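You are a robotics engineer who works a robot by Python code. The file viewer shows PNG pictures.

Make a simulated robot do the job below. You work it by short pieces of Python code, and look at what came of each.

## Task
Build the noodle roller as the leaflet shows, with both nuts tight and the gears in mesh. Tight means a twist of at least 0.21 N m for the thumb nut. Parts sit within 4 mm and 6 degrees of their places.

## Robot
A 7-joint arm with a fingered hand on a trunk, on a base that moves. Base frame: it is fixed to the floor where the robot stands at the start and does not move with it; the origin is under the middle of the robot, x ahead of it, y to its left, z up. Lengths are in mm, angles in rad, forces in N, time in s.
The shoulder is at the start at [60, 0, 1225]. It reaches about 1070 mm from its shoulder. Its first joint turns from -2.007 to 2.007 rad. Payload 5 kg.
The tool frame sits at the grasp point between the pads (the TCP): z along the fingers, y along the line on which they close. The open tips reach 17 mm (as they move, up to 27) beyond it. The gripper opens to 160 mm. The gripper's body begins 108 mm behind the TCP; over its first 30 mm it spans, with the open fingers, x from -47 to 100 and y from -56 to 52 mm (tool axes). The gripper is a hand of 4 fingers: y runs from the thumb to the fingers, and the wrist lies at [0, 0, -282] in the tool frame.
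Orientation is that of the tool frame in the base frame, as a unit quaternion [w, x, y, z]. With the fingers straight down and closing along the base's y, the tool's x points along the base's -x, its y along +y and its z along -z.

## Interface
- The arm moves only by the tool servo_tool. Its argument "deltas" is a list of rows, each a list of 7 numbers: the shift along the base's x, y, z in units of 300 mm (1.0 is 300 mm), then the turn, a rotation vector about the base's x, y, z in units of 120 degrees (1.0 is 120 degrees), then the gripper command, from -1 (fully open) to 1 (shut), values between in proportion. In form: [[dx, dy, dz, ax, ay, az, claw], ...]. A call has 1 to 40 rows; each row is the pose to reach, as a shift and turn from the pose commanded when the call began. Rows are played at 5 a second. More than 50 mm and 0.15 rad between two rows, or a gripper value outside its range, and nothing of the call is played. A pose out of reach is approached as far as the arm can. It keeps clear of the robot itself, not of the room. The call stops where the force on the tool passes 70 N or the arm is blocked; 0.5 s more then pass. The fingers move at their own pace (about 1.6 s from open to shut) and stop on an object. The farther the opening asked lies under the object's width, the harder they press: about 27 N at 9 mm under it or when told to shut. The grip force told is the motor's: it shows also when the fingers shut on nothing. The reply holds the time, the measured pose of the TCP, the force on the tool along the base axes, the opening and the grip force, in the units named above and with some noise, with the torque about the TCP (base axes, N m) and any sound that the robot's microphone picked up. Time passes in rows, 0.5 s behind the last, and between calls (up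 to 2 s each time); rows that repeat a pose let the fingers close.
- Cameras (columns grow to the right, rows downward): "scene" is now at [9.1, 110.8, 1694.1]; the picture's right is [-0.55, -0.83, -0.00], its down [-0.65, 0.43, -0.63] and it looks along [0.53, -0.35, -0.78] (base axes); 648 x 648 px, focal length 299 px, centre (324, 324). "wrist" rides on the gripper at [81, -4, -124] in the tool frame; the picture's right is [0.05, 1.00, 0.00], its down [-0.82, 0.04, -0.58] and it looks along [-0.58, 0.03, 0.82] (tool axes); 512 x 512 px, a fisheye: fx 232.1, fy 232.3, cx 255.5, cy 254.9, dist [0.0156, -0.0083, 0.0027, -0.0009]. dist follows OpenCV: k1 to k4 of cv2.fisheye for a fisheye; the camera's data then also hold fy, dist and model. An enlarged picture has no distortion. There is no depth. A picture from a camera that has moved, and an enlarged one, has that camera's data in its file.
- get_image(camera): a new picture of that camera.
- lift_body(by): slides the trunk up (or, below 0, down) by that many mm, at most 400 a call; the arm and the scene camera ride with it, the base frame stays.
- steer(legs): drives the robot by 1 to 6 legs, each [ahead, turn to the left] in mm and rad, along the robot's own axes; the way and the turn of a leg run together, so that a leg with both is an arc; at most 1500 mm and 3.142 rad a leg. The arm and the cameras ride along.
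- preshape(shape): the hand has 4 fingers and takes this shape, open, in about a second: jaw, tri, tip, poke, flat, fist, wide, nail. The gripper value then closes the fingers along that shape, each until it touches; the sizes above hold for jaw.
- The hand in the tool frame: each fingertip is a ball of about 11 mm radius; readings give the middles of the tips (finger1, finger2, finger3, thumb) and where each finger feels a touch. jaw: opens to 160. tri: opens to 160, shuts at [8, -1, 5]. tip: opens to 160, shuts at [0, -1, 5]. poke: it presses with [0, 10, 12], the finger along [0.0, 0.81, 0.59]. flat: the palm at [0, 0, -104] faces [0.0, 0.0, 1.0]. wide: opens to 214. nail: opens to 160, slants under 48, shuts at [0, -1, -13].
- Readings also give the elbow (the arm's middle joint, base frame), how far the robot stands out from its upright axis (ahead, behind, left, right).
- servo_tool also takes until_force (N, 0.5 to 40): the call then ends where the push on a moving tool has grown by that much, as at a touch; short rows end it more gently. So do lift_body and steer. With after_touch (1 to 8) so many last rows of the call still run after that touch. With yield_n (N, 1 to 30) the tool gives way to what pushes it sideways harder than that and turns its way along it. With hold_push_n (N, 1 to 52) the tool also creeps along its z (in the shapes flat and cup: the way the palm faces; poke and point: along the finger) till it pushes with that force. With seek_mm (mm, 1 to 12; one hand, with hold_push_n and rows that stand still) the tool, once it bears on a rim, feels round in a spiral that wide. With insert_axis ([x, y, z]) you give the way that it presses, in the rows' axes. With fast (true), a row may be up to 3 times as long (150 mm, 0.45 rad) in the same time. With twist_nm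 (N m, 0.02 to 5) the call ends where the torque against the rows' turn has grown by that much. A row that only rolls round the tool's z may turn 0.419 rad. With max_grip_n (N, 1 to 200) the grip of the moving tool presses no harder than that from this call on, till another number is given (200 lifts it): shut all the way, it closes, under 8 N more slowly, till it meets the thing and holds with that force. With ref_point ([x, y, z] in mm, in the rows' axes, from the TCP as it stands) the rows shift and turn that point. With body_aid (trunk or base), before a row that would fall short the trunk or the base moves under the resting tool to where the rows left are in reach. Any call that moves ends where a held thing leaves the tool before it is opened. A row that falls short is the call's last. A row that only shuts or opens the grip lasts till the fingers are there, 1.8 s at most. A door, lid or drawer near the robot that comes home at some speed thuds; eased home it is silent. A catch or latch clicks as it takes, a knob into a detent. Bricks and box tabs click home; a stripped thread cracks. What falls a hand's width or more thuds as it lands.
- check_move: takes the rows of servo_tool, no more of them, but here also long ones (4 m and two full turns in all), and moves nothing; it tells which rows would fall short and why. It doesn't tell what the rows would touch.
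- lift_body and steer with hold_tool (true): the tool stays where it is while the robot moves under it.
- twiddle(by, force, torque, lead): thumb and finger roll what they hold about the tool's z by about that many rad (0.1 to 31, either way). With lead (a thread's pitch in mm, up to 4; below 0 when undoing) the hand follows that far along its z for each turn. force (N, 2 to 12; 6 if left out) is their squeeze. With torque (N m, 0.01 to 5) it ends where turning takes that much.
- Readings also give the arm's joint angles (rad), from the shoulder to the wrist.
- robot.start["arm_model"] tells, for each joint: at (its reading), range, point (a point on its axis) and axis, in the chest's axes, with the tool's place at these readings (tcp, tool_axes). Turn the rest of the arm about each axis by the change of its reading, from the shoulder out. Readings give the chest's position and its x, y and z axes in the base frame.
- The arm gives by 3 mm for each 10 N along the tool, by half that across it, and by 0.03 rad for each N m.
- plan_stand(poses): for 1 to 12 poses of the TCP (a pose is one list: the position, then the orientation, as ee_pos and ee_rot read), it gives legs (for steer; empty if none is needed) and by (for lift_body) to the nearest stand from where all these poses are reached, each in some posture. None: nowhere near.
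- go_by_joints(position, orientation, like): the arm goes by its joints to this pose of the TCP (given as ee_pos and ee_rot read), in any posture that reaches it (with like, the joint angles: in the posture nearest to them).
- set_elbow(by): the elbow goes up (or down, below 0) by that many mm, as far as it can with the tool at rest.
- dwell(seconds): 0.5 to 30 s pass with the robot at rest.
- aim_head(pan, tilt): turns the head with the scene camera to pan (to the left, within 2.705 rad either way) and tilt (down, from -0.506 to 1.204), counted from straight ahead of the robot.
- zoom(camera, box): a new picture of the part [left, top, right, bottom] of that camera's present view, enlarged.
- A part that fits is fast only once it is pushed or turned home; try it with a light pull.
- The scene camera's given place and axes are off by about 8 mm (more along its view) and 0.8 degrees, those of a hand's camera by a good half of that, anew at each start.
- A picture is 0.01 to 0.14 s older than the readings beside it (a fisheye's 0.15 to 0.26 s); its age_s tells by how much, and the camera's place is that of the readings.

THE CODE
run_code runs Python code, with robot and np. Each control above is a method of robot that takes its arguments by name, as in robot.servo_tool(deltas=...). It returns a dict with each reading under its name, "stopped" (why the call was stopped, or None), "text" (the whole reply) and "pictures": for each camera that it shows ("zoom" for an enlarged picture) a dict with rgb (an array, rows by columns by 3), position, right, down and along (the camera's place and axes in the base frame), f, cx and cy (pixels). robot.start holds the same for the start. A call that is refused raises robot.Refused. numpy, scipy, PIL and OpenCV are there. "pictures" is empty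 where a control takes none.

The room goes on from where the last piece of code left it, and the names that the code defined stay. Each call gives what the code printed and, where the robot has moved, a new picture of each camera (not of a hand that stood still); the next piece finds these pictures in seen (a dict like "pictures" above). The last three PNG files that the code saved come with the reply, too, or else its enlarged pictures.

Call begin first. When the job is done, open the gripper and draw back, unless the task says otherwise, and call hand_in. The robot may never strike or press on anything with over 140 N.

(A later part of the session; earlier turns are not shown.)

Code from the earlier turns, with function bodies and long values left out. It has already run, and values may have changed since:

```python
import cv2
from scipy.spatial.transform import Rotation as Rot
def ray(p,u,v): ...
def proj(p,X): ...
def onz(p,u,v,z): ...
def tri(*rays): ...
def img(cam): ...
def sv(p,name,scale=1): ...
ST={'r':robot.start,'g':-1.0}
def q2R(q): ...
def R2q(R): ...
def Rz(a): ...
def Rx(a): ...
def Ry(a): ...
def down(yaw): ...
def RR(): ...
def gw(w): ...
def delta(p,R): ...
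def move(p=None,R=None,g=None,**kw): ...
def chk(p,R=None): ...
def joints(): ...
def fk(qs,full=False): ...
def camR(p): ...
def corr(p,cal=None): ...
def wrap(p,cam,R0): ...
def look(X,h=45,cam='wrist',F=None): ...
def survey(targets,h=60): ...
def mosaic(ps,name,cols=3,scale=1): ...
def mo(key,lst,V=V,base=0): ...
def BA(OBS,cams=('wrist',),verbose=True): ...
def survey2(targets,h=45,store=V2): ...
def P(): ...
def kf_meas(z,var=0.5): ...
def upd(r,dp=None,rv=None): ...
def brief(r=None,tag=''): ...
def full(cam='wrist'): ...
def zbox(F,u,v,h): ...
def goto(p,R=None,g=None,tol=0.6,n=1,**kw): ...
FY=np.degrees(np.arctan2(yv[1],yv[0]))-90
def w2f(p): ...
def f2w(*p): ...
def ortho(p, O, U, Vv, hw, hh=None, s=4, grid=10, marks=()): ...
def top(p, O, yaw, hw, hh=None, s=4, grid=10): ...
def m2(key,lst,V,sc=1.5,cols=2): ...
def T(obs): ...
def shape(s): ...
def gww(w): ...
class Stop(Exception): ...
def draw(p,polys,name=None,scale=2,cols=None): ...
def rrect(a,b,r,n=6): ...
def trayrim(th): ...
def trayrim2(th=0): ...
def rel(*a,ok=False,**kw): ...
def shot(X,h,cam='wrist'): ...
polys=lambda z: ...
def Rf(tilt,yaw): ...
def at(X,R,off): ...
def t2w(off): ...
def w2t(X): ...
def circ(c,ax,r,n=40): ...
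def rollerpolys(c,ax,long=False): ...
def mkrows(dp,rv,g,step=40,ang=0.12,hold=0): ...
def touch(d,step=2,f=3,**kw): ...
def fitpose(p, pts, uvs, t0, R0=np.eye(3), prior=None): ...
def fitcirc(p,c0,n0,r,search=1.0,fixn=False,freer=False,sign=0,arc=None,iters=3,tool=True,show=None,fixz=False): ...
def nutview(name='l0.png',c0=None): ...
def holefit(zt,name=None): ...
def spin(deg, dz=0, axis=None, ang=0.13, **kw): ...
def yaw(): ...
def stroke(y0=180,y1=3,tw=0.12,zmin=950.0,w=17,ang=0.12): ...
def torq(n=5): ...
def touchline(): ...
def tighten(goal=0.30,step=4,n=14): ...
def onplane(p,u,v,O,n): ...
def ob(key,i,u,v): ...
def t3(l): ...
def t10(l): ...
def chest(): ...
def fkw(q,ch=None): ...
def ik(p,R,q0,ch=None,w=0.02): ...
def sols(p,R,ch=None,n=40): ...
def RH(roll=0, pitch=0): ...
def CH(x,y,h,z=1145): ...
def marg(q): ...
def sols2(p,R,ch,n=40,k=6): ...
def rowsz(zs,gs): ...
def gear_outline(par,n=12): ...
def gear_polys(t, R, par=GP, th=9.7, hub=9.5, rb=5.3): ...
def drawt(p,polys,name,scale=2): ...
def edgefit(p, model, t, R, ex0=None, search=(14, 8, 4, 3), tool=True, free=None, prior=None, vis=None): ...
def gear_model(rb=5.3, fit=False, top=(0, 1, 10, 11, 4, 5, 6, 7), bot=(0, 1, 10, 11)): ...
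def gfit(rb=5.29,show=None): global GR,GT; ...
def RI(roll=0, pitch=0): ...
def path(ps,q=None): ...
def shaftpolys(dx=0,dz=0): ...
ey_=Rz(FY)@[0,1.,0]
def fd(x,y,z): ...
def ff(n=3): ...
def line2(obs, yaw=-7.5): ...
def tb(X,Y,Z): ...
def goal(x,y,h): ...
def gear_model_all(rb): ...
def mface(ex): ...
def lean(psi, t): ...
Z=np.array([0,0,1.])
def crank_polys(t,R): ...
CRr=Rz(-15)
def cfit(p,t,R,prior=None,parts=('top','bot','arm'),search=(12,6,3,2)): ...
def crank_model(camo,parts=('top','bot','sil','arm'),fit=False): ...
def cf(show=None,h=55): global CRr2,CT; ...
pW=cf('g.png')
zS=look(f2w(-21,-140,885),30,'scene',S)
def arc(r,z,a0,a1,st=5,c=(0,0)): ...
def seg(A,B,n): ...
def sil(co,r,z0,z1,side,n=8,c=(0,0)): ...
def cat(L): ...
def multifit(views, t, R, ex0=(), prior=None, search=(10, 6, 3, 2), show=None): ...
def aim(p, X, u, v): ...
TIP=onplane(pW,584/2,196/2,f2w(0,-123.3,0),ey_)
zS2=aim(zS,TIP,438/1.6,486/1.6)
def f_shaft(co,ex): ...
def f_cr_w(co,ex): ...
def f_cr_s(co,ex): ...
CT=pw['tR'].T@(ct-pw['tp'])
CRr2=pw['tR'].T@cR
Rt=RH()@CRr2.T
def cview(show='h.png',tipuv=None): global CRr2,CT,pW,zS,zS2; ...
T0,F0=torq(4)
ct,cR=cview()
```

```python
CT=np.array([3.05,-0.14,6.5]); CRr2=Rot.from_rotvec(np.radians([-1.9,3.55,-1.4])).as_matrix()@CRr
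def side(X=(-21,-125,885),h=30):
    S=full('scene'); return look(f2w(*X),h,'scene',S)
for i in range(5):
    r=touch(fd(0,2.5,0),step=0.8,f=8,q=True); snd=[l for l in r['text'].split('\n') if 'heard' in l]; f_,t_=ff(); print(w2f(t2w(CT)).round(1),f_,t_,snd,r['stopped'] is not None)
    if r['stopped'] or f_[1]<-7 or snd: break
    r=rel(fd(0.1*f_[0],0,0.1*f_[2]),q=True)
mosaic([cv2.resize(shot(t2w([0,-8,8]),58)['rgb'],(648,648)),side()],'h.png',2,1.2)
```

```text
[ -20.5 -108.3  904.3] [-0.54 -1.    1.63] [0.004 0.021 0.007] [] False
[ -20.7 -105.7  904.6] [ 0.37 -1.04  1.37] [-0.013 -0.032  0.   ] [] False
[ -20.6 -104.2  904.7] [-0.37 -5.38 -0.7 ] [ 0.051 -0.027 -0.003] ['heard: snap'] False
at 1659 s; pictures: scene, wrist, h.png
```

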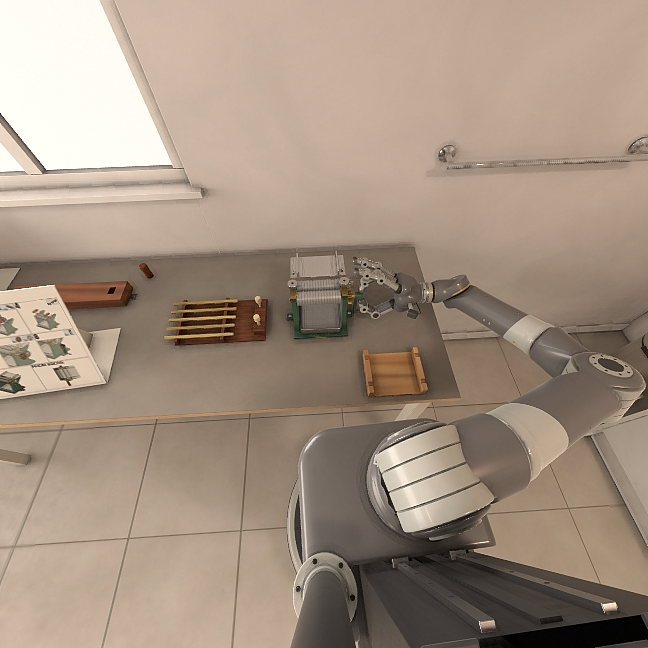

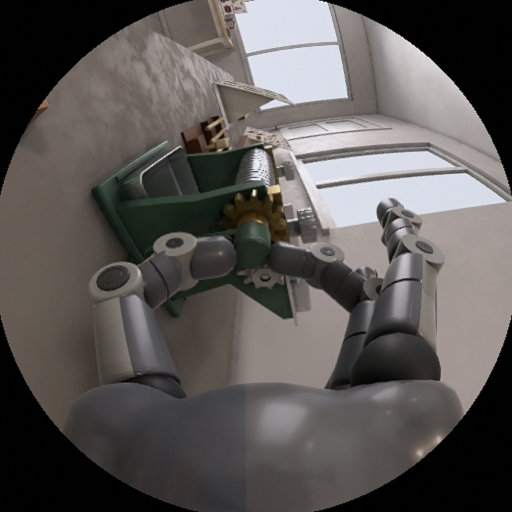

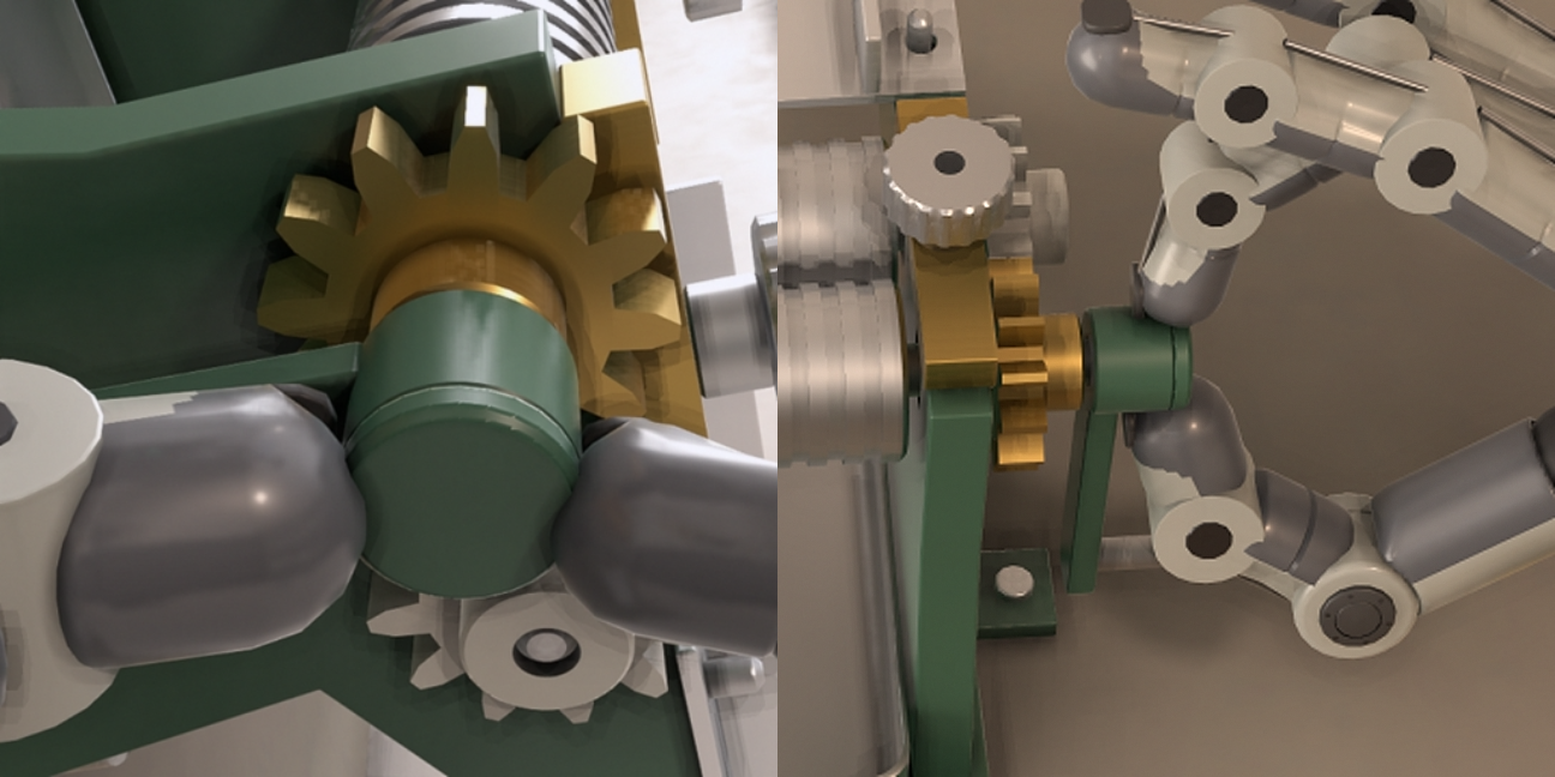

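```python
z0=side()
for i in range(5):
    r=rel(fd(0,-1.0,0),hold=1,q=True,ok=True); f_,t_=ff(2); print(w2f(t2w(CT)).round(1),f_,touchline())
    if f_[1]>3 or w2f(t2w(CT))[1]<-107.6: break
z1=side(); mosaic([z0,z1],'h.png',2,1.2)
```

```text
[ -20.2 -105.6  904.6] [-0.46 -2.99 -2.25] ['touch: [-, [0.5, 11.2, -10.4], -, [1.6, -12.7, -12.7]]']
[ -20.2 -106.6  904.6] [-0.65 -2.76 -1.6 ] ['touch: [-, [0.8, 10.8, -9.7], -, [0.8, -12.9, -12.9]]']
[ -20.2 -107.8  904.6] [-0.95 -0.07 -3.9 ] ['touch: [-, [1.2, 11.9, -10.9], -, [0.4, -12.7, -13.3]]']
at 1663 s; pictures: scene, wrist, h.png
```

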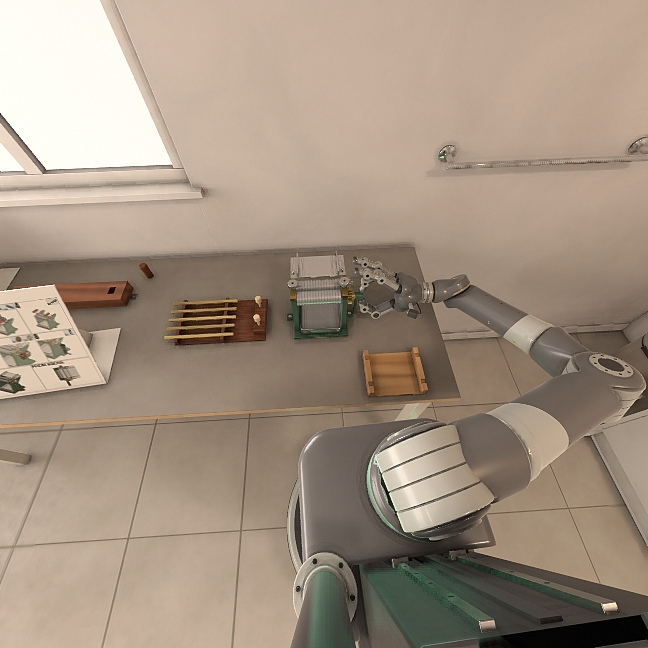

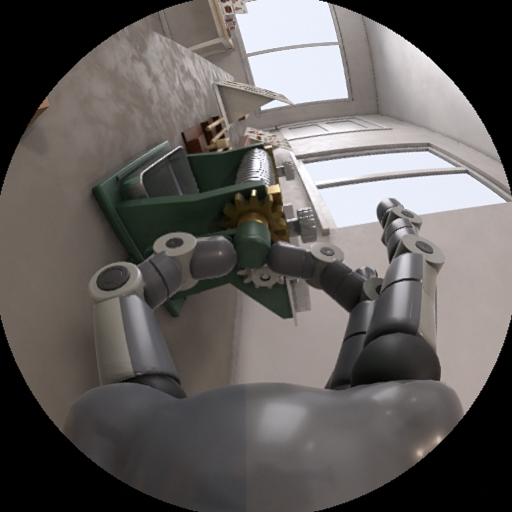

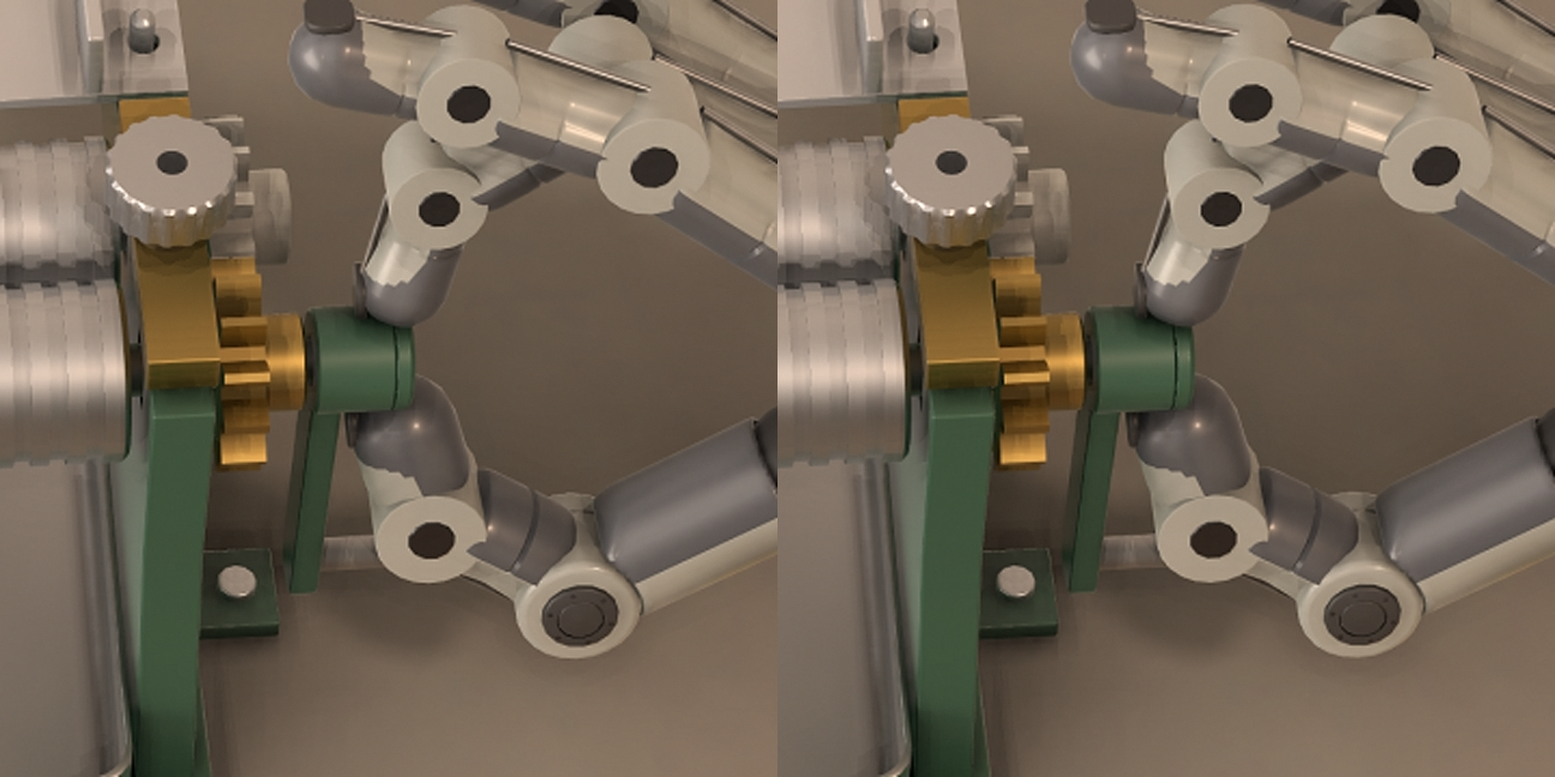

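```python
for i in range(3):
    r=rel(fd(-0.05,-1.0,-0.2),hold=1,q=True,ok=True); f_,t_=ff(2); print(np.round(w2f(ST['r']['ee_pos']),1),f_,touchline())
    if f_[1]>2.5: break
z1=side(); mosaic([z0,z1],'h.png',2,1.2)
```

```text
[ -17.5 -112.   904.4] [-0.33  1.77 -3.4 ] ['touch: [-, [1.2, 11.8, -10.1], -, [0.9, -13.5, -12.2]]']
[ -17.6 -112.8  905.8] [-0.7   1.07 -3.45] ['touch: [-, [0.6, 11.4, -11.1], -, [1.0, -12.5, -11.7]]']
[ -17.6 -113.2  905.5] [-0.24  1.78  0.25] ['touch: [-, [1.4, 11.1, -10.6], -, [1.0, -13.4, -12.1]]']
at 1668 s; pictures: scene, wrist, h.png
```

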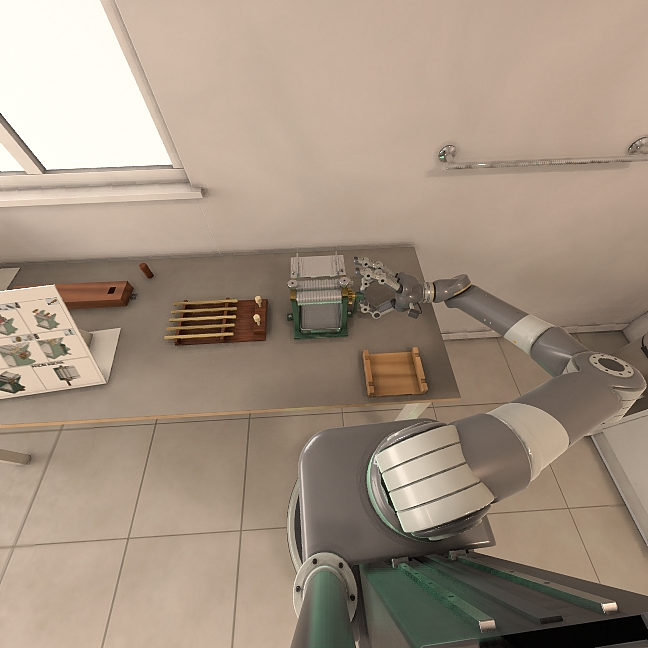

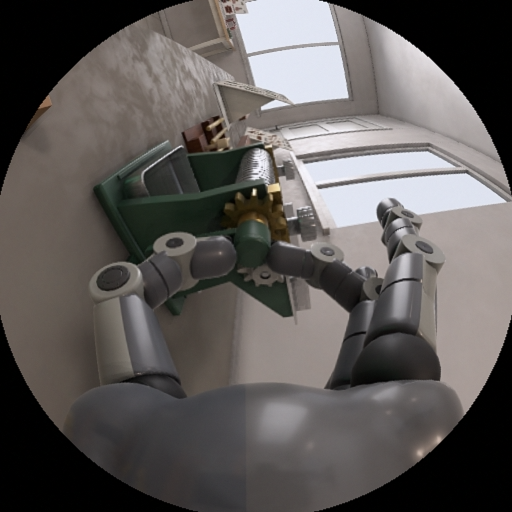

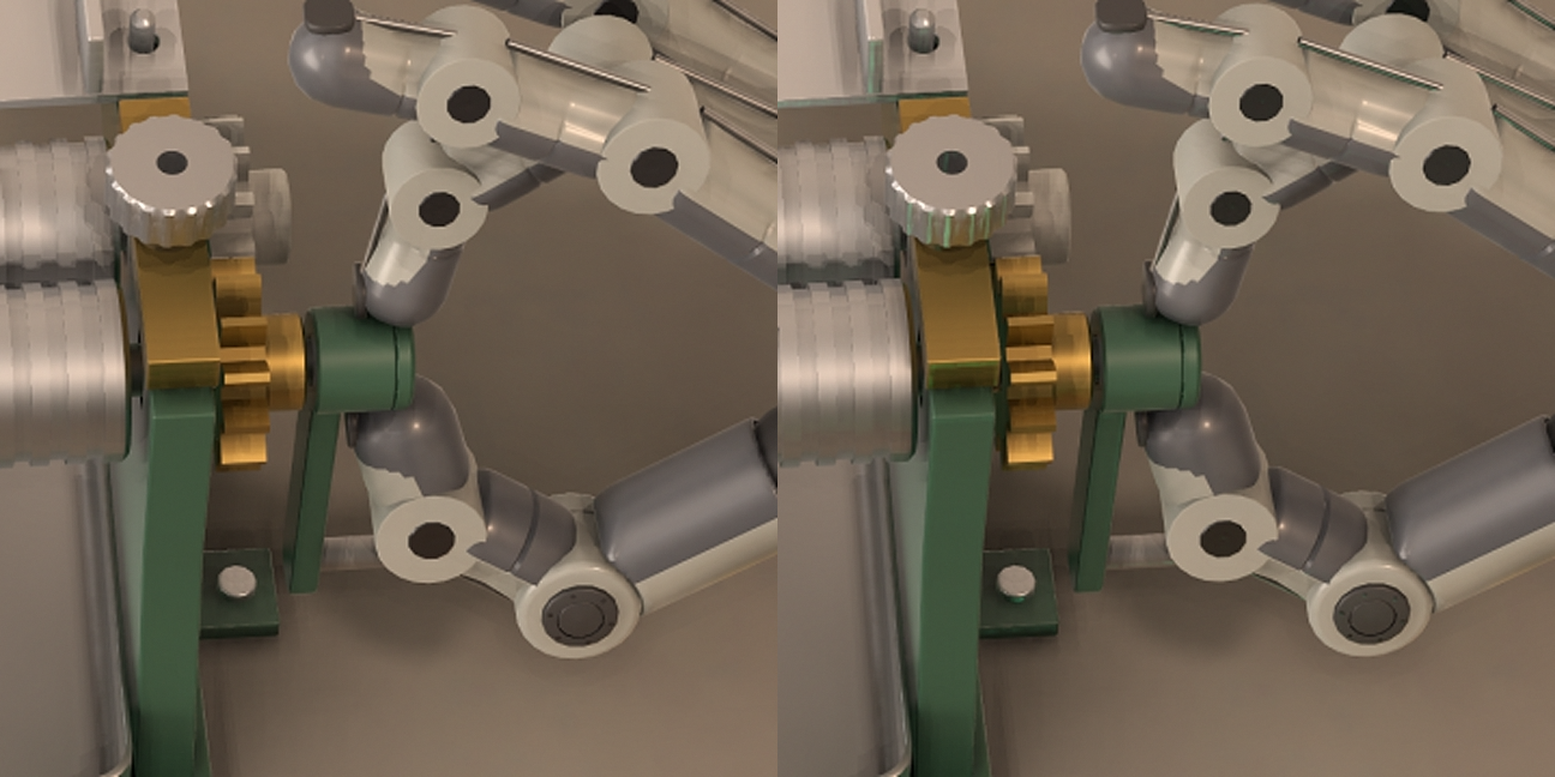

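```python
r=rel(g=gw(31),hold=5,ok=True); print(r['fingertips'])
r=touch(fd(0,-22,0),step=3,f=3)
if not r['stopped']: r=touch(fd(0,-45,0),step=6,f=3)
z1=side()
r=goto(f2w(55,-200,885),RH(0,0),step=20,n=0); joints()
pB=shot(f2w(-10,-115,868),85)
def pinpolys(c): return [circ(c,ey_,4),circ(c+fd(0,-32,0),ey_,4),circ(c+fd(0,-15,75),ey_,12)]
draw(pB,pinpolys(f2w(-21,-113,829.4)),'b.png',2); sv(z1,'z.png',1.5)
```

```text
t 1669.9 p [ 568.3 -831.   904.9] q [-0.037, 0.171, 0.703, 0.689] F [0.6, 0.5, 0.4] T [0.03, 0.01, 0.01] w 31.3 gf 0.0 | stop: None | mean force: [-0.19, 0.31, 0.03]
[[29.6, 125.2, -15.3], [-0.3, 26.2, -11.7], [-30.1, 123.4, -14.6], [0.2, -27.6, -14.3]]
 t 1671.9 p [ 565.6 -853.6  904.9] q [-0.037, 0.171, 0.703, 0.689] F [-0.8, 0.5, 0.4] T [0.02, -0.02, 0.01] w 31.3 gf 0.1 | stop: None | 
 t 1674.2 p [ 559.4 -898.7  904.9] q [-0.037, 0.171, 0.703, 0.689] F [0.9, 0.3, -0.2] T [0.0, 0.0, 0.03] w 31.3 gf 0.0 | stop: None | 
 t 1675.8 p [ 629.5 -925.   884.4] q [0.044, 0.045, 0.704, 0.708] F [1.1, -0.5, 1.4] T [-0.02, -0.02, 0.0] w 31.3 gf 0.0 | stop: None | 
J [1.121, 1.813, 1.244, 1.019, -0.665, 1.923, -2.592] elbow [244.3, -1115.9, 1037.5] trunk [-752.0, 238.0] xy [12.0, -779.2, -0.082] out [680.0, 302.0, 345.0, 433.0]
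at 1676 s; pictures: scene, wrist, b.png, z.png
```

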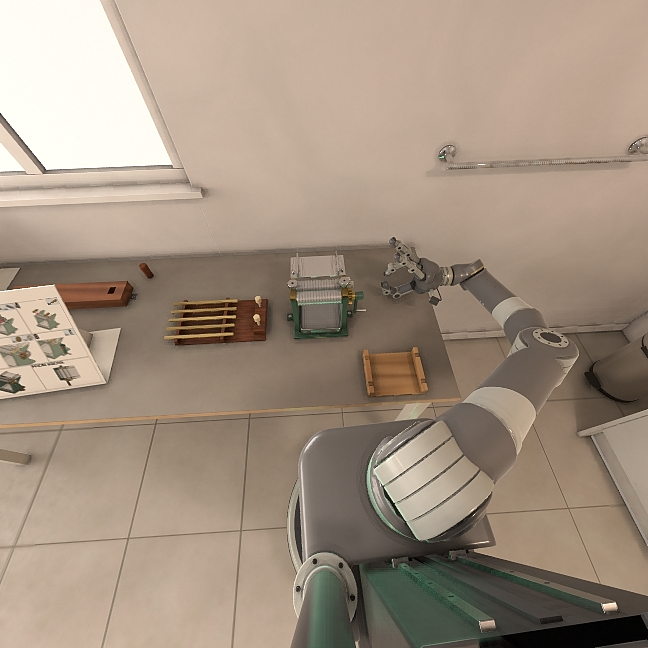

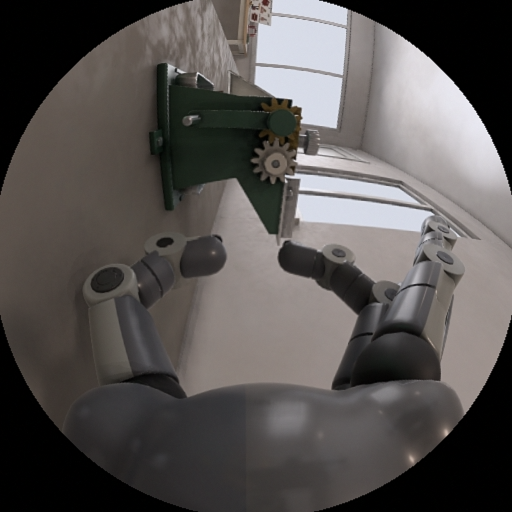

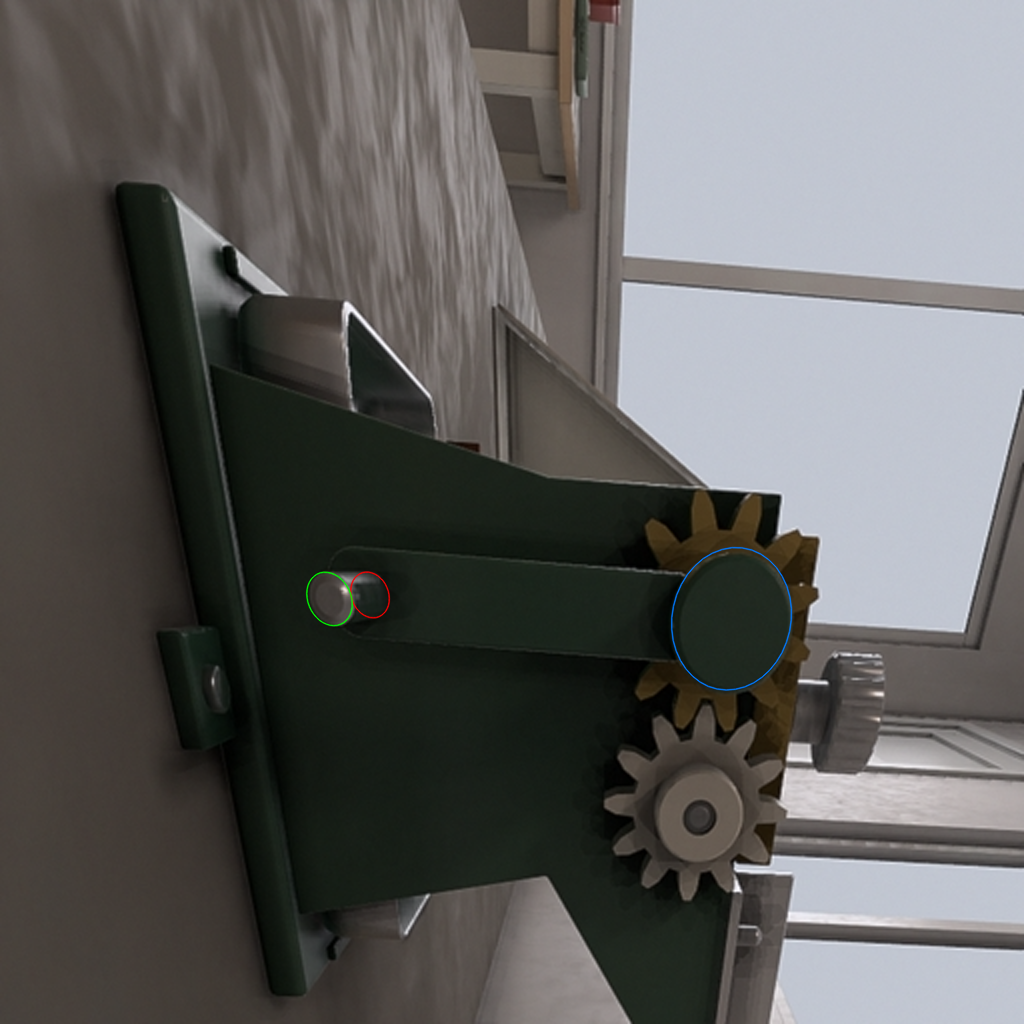

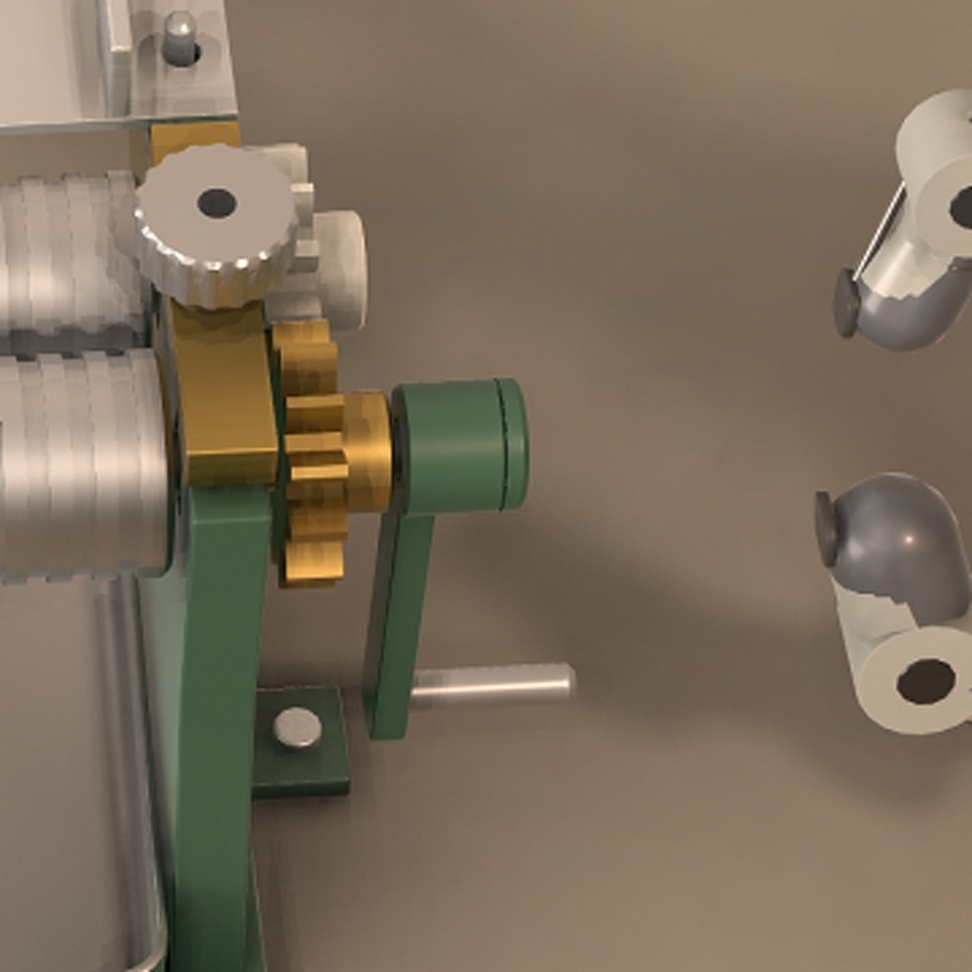

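```python
r=move(f2w(20,-215,940),RH(0,10),step=35,q=True)
r=move(f2w(-20,-215,1000),RH(0,45),step=35,q=True); joints()
r=move(f2w(-60,-200,1060),down(FY),step=35,q=True); joints()
r=upd(robot.set_elbow(by=120)); joints()
r=move((490,-815,1130),down(FY),step=40); joints()
goal(65,-350,0.0)
upd(robot.aim_head(pan=0.1,tilt=0.9))
```

```text
J [1.386, 1.143, 1.311, 1.7, -0.744, 1.421, -2.014] elbow [145.6, -1131.7, 1300.2] trunk [-752.0, 238.0] xy [12.0, -779.2, -0.082] out [605.0, 302.0, 345.0, 421.0]
J [1.293, 0.522, 1.368, 1.95, -0.948, 1.354, -1.604] elbow [152.1, -967.7, 1472.2] trunk [-752.0, 238.0] xy [12.0, -779.2, -0.082] out [566.0, 302.0, 345.0, 345.0]
J [0.984, 0.267, 0.894, 1.951, -0.574, 1.218, -1.843] elbow [159.8, -877.2, 1511.7] trunk [-752.0, 238.0] xy [12.0, -779.2, -0.082] out [571.0, 302.0, 345.0, 345.0]
 t 1684.7 p [ 490.3 -814.  1128.6] q [0.001, 0.065, 0.998, -0.001] F [-0.4, -0.9, 0.7] T [0.01, -0.01, -0.01] w 31.3 gf 0.2 | stop: None | 
J [0.96, 0.012, 0.976, 1.97, -0.401, 1.374, -1.894] elbow [113.8, -786.6, 1529.3] trunk [-752.0, 238.0] xy [12.0, -779.2, -0.082] out [538.0, 302.0, 345.0, 345.0]
[  63.8   -349.1      1.472] []
 t 1695.4 p [ 545.4 -343.8 1129.3] q [0.0, 0.024, 1.0, -0.001] F [-0.8, 0.1, 0.3] T [-0.01, 0.02, -0.03] w 31.3 gf 0.0 | stop: None | 
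J [0.955, 0.016, 0.974, 1.967, -0.407, 1.377, -1.888] elbow [166.5, -351.1, 1530.7] trunk [-753.0, 237.0] xy [64.6, -350.2, -0.005] out [539.0, 302.0, 345.0, 345.0]
at 1697 s; pictures: scene, wrist
```

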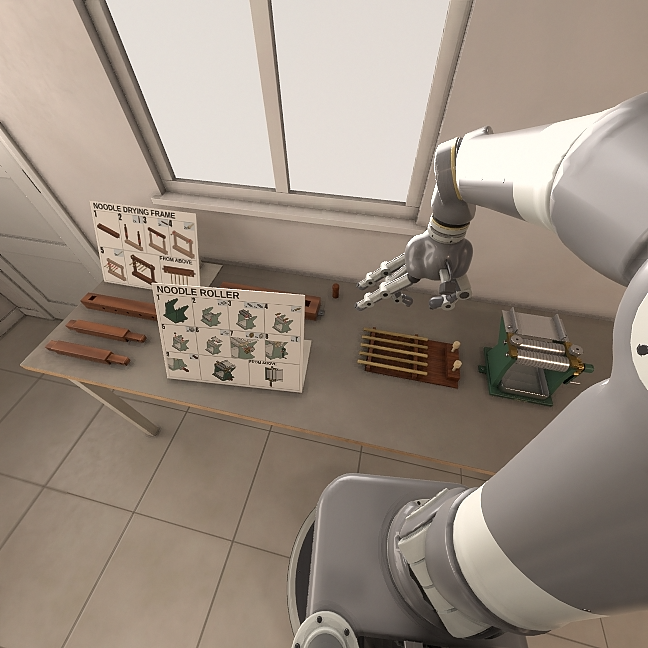

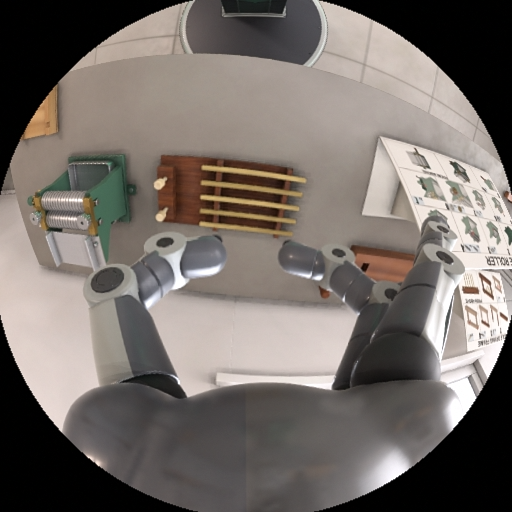

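```python
shape('tip'); r=rel(g=gw(44),hold=3,q=True)
Rh=lean(-12,30)
path([((770,-290,1040),Rh),((850,-180,915),Rh),((891,-150,828),Rh)])
r=move((770,-290,1040),Rh,step=40); joints()
pH0=shot([891,-150,812],35)
r=move((850,-180,915),Rh,step=25); joints()
pH1=shot([891,-150,812],55)
mosaic([pH0,pH1],'m.png',2,1.5)
```

```text
[ 0.32  0.46  0.65  1.83 -1.15  0.79 -0.54] 0.0 [ 324. -387. 1477.] wrist [ 637. -243. 1284.]
[-0.02  0.86  0.5   1.48 -1.38  0.86 -0.33] 0.0 [ 443. -323. 1370.] wrist [ 717. -133. 1159.]
[-0.11  1.11  0.45  1.24 -1.42  0.85 -0.32] 0.0 [ 484. -290. 1286.] wrist [ 758. -103. 1072.]
 t 1702.9 p [ 771.7 -290.8 1041.5] q [0.253, 0.163, 0.953, -0.044] F [-0.1, 0.4, -0.1] T [0.03, 0.01, -0.01] w 45.1 gf 0.0 | stop: None | 
J [0.328, 0.466, 0.66, 1.815, -1.148, 0.806, -0.559] elbow [325.8, -389.8, 1475.8] trunk [-753.0, 237.0] xy [64.6, -350.2, -0.004] out [780.0, 302.0, 345.0, 345.0]
 t 1706.0 p [ 847.9 -179.7  912.5] q [0.256, 0.164, 0.952, -0.044] F [-0.1, 0.0, -0.3] T [-0.02, 0.02, 0.03] w 45.1 gf 0.1 | stop: None | 
J [-0.01, 0.866, 0.51, 1.487, -1.395, 0.862, -0.316] elbow [439.5, -323.5, 1369.0] trunk [-753.0, 237.0] xy [64.6, -350.2, -0.004] out [857.0, 302.0, 345.0, 345.0]
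at 1707 s; pictures: scene, wrist, m.png
```

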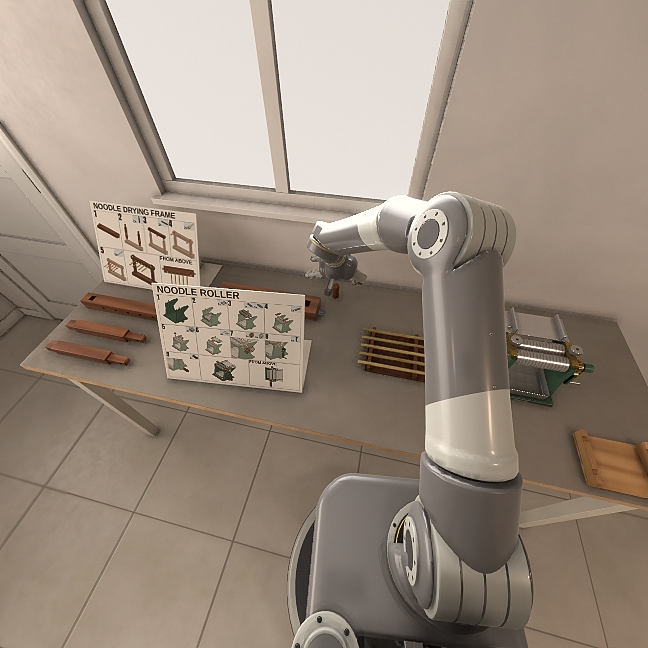

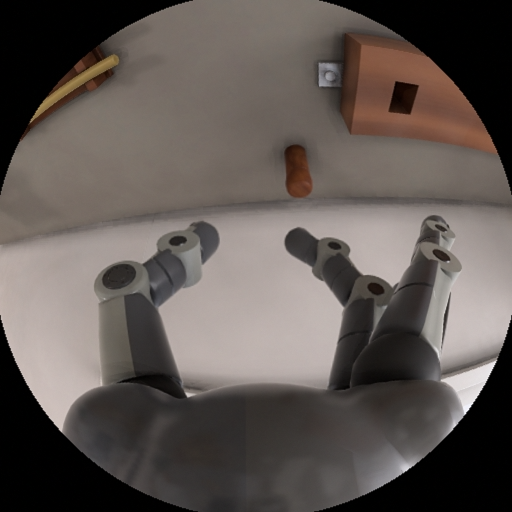

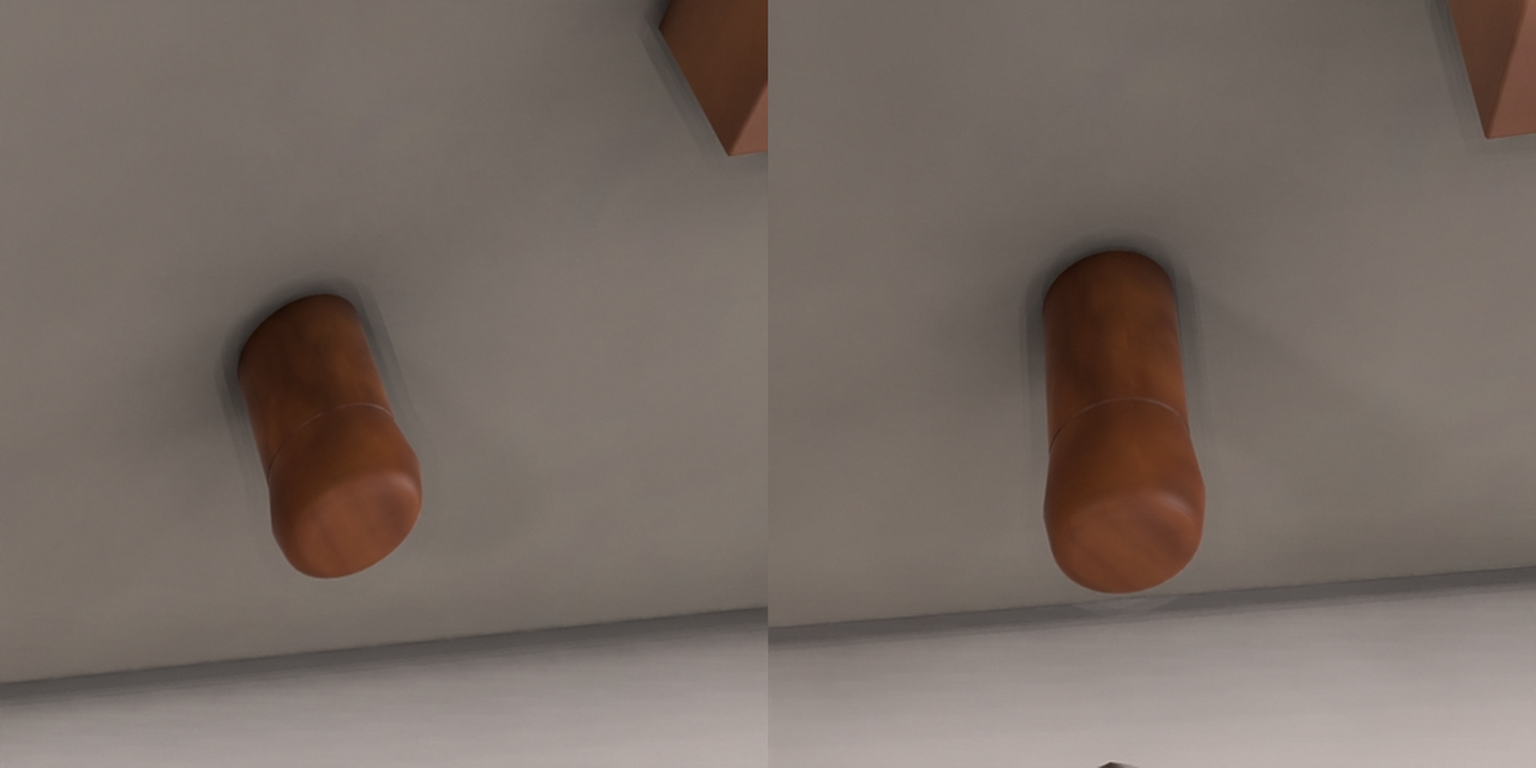

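```python
def f_h(co,ex):
    ph=np.degrees(np.arctan2(co[1],co[0])); r=ex[0]
    return cat([sil(co,r,-4,-28,1,12),sil(co,r,-4,-28,-1,12),arc(r,-0.6,ph-70,ph+70)])
b0=onplane(pH1,(1110-768)/1.5,303/1.5,[0,0,780],Z); print(b0)
ht,hR,he=multifit([(pH0,f_h),(pH1,f_h)],b0,down(0),ex0=[10],prior=[9,9,.1,.001,.001,.001,5],search=(12,8,4,2),show='h.png'); print(ht)
d=corr(pH1)['position']-ht; d[2]=0; d/=np.linalg.norm(d)
for nm,u,v in [('seam',1125,399),('top near edge',1135,500)]:
    o,dd=ray(corr(pH1),(u-768)/1.5,v/1.5); rr=10 if nm=='seam' else 8.5; s=((ht+d*rr-o)@d)/(dd@d); print(nm,(o+s*dd).round(1))
for nm,u,v in [('top centre',1126,545),('widest L',1044,512),('widest R',1205,492)]:
    print(nm,(onplane(pH1,(u-768)/1.5,v/1.5,ht,d)-ht).round(1))
```

```text
[ 890.979 -148.216  780.   ]
code156:6: RuntimeWarning: invalid value encountered in arccos
  d=co[:2]-c; a=np.arctan2(d[1],d[0])+side*np.arccos(r/np.hypot(*d)); q=np.array(c)+r*np.array([np.cos(a),np.sin(a)]); return seg([*q,z0],[*q,z1],n)
frame pos [212.44 604.24 780.02] axis [ 0. -0. -1.] y-axis [-0.131  0.991 -0.   ] ex [11.78] med 0.35
[ 890.616 -148.804  780.019]
seam [ 880.7 -146.6  814.7]
top near edge [ 882.2 -146.4  834.9]
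top centre [-0.  -0.1 56.5]
widest L [ -0.7 -13.2  47. ]
widest R [ 0.7 13.4 47.8]
at 1707 s; pictures: h.png
```

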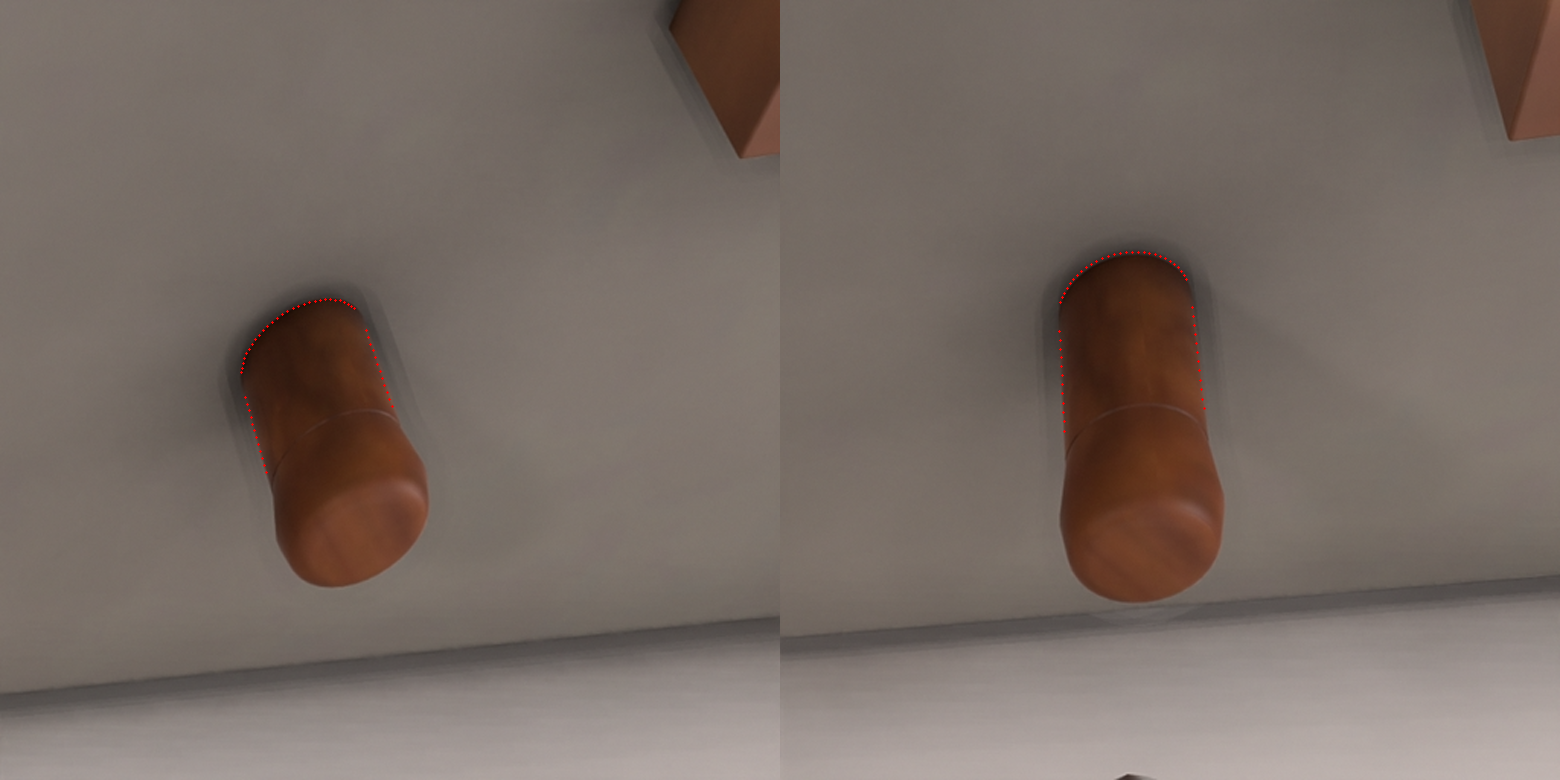

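```python
HP=np.array([890.6,-148.8,780]); OFFP=np.array([0,-1.6,5.2])
r=goto(at(HP+[0,0,72],Rh,OFFP),Rh,step=10,n=0,until_force=3)
pH2=shot(HP+[0,0,28],65)
def f_h1(co,ex):
    ph=np.degrees(np.arctan2(co[1],co[0])); r=11.85
    return cat([sil(co,r,-3,-19,1,10),sil(co,r,-3,-19,-1,10),arc(r,-0.6,ph-70,ph+70)])
ht,hR,he=multifit([(pH2,f_h1)],HP,down(0),prior=[9,9,.05,.001,.001,.001],search=(12,8,4,2),show='h.png'); print(ht,w2t(ht+[0,0,72]),ST['r']['fingertips'])
HP=ht.copy()
r=touch(at(HP+[0,0,29],Rh,OFFP)-P(),step=4,f=2.5,hold=1); print(touchline())
pH3=shot(HP+[0,0,25],70); sv(pH3,'a.png',1.5)
ht,hR,he=multifit([(pH3,f_h1)],HP,down(0),prior=[9,9,.05,.001,.001,.001],search=(12,8,4,2),show='g.png'); print(ht,w2t(ht+[0,0,29]),ST['r']['fingertips'])
```

```text
t 1710.5 p [ 889.7 -145.6  856.4] q [0.256, 0.164, 0.952, -0.044] F [0.3, -0.8, -0.8] T [0.0, -0.01, 0.01] w 45.1 gf 0.0 | stop: None | 
frame pos [211.6  603.63 780.  ] axis [ 0.  0. -1.] y-axis [-0.131  0.991  0.   ] ex [] med 0.2
[ 889.699 -149.303  779.999] [ 1.119 -3.341  4.854] [[29.6, 125.2, -15.3], [0.4, 32.0, 6.4], [-29.6, 124.0, -15.0], [-0.2, -34.8, 4.3]]
 t 1713.6 p [ 888.3 -146.7  814.1] q [0.256, 0.164, 0.952, -0.044] F [-0.6, 0.3, -0.8] T [0.01, 0.02, 0.03] w 45.1 gf 0.0 | stop: None | 
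[]
frame pos [213.53 603.35 780.  ] axis [ 0.  0. -1.] y-axis [-0.131  0.991  0.   ] ex [] med 0.17
[ 891.585 -149.834  779.998] [-0.038 -1.972  6.964] [[29.6, 125.2, -15.3], [0.4, 32.0, 6.4], [-29.6, 124.0, -15.0], [-0.2, -34.8, 4.3]]
at 1714 s; pictures: scene, wrist, h.png, a.png, g.png
```

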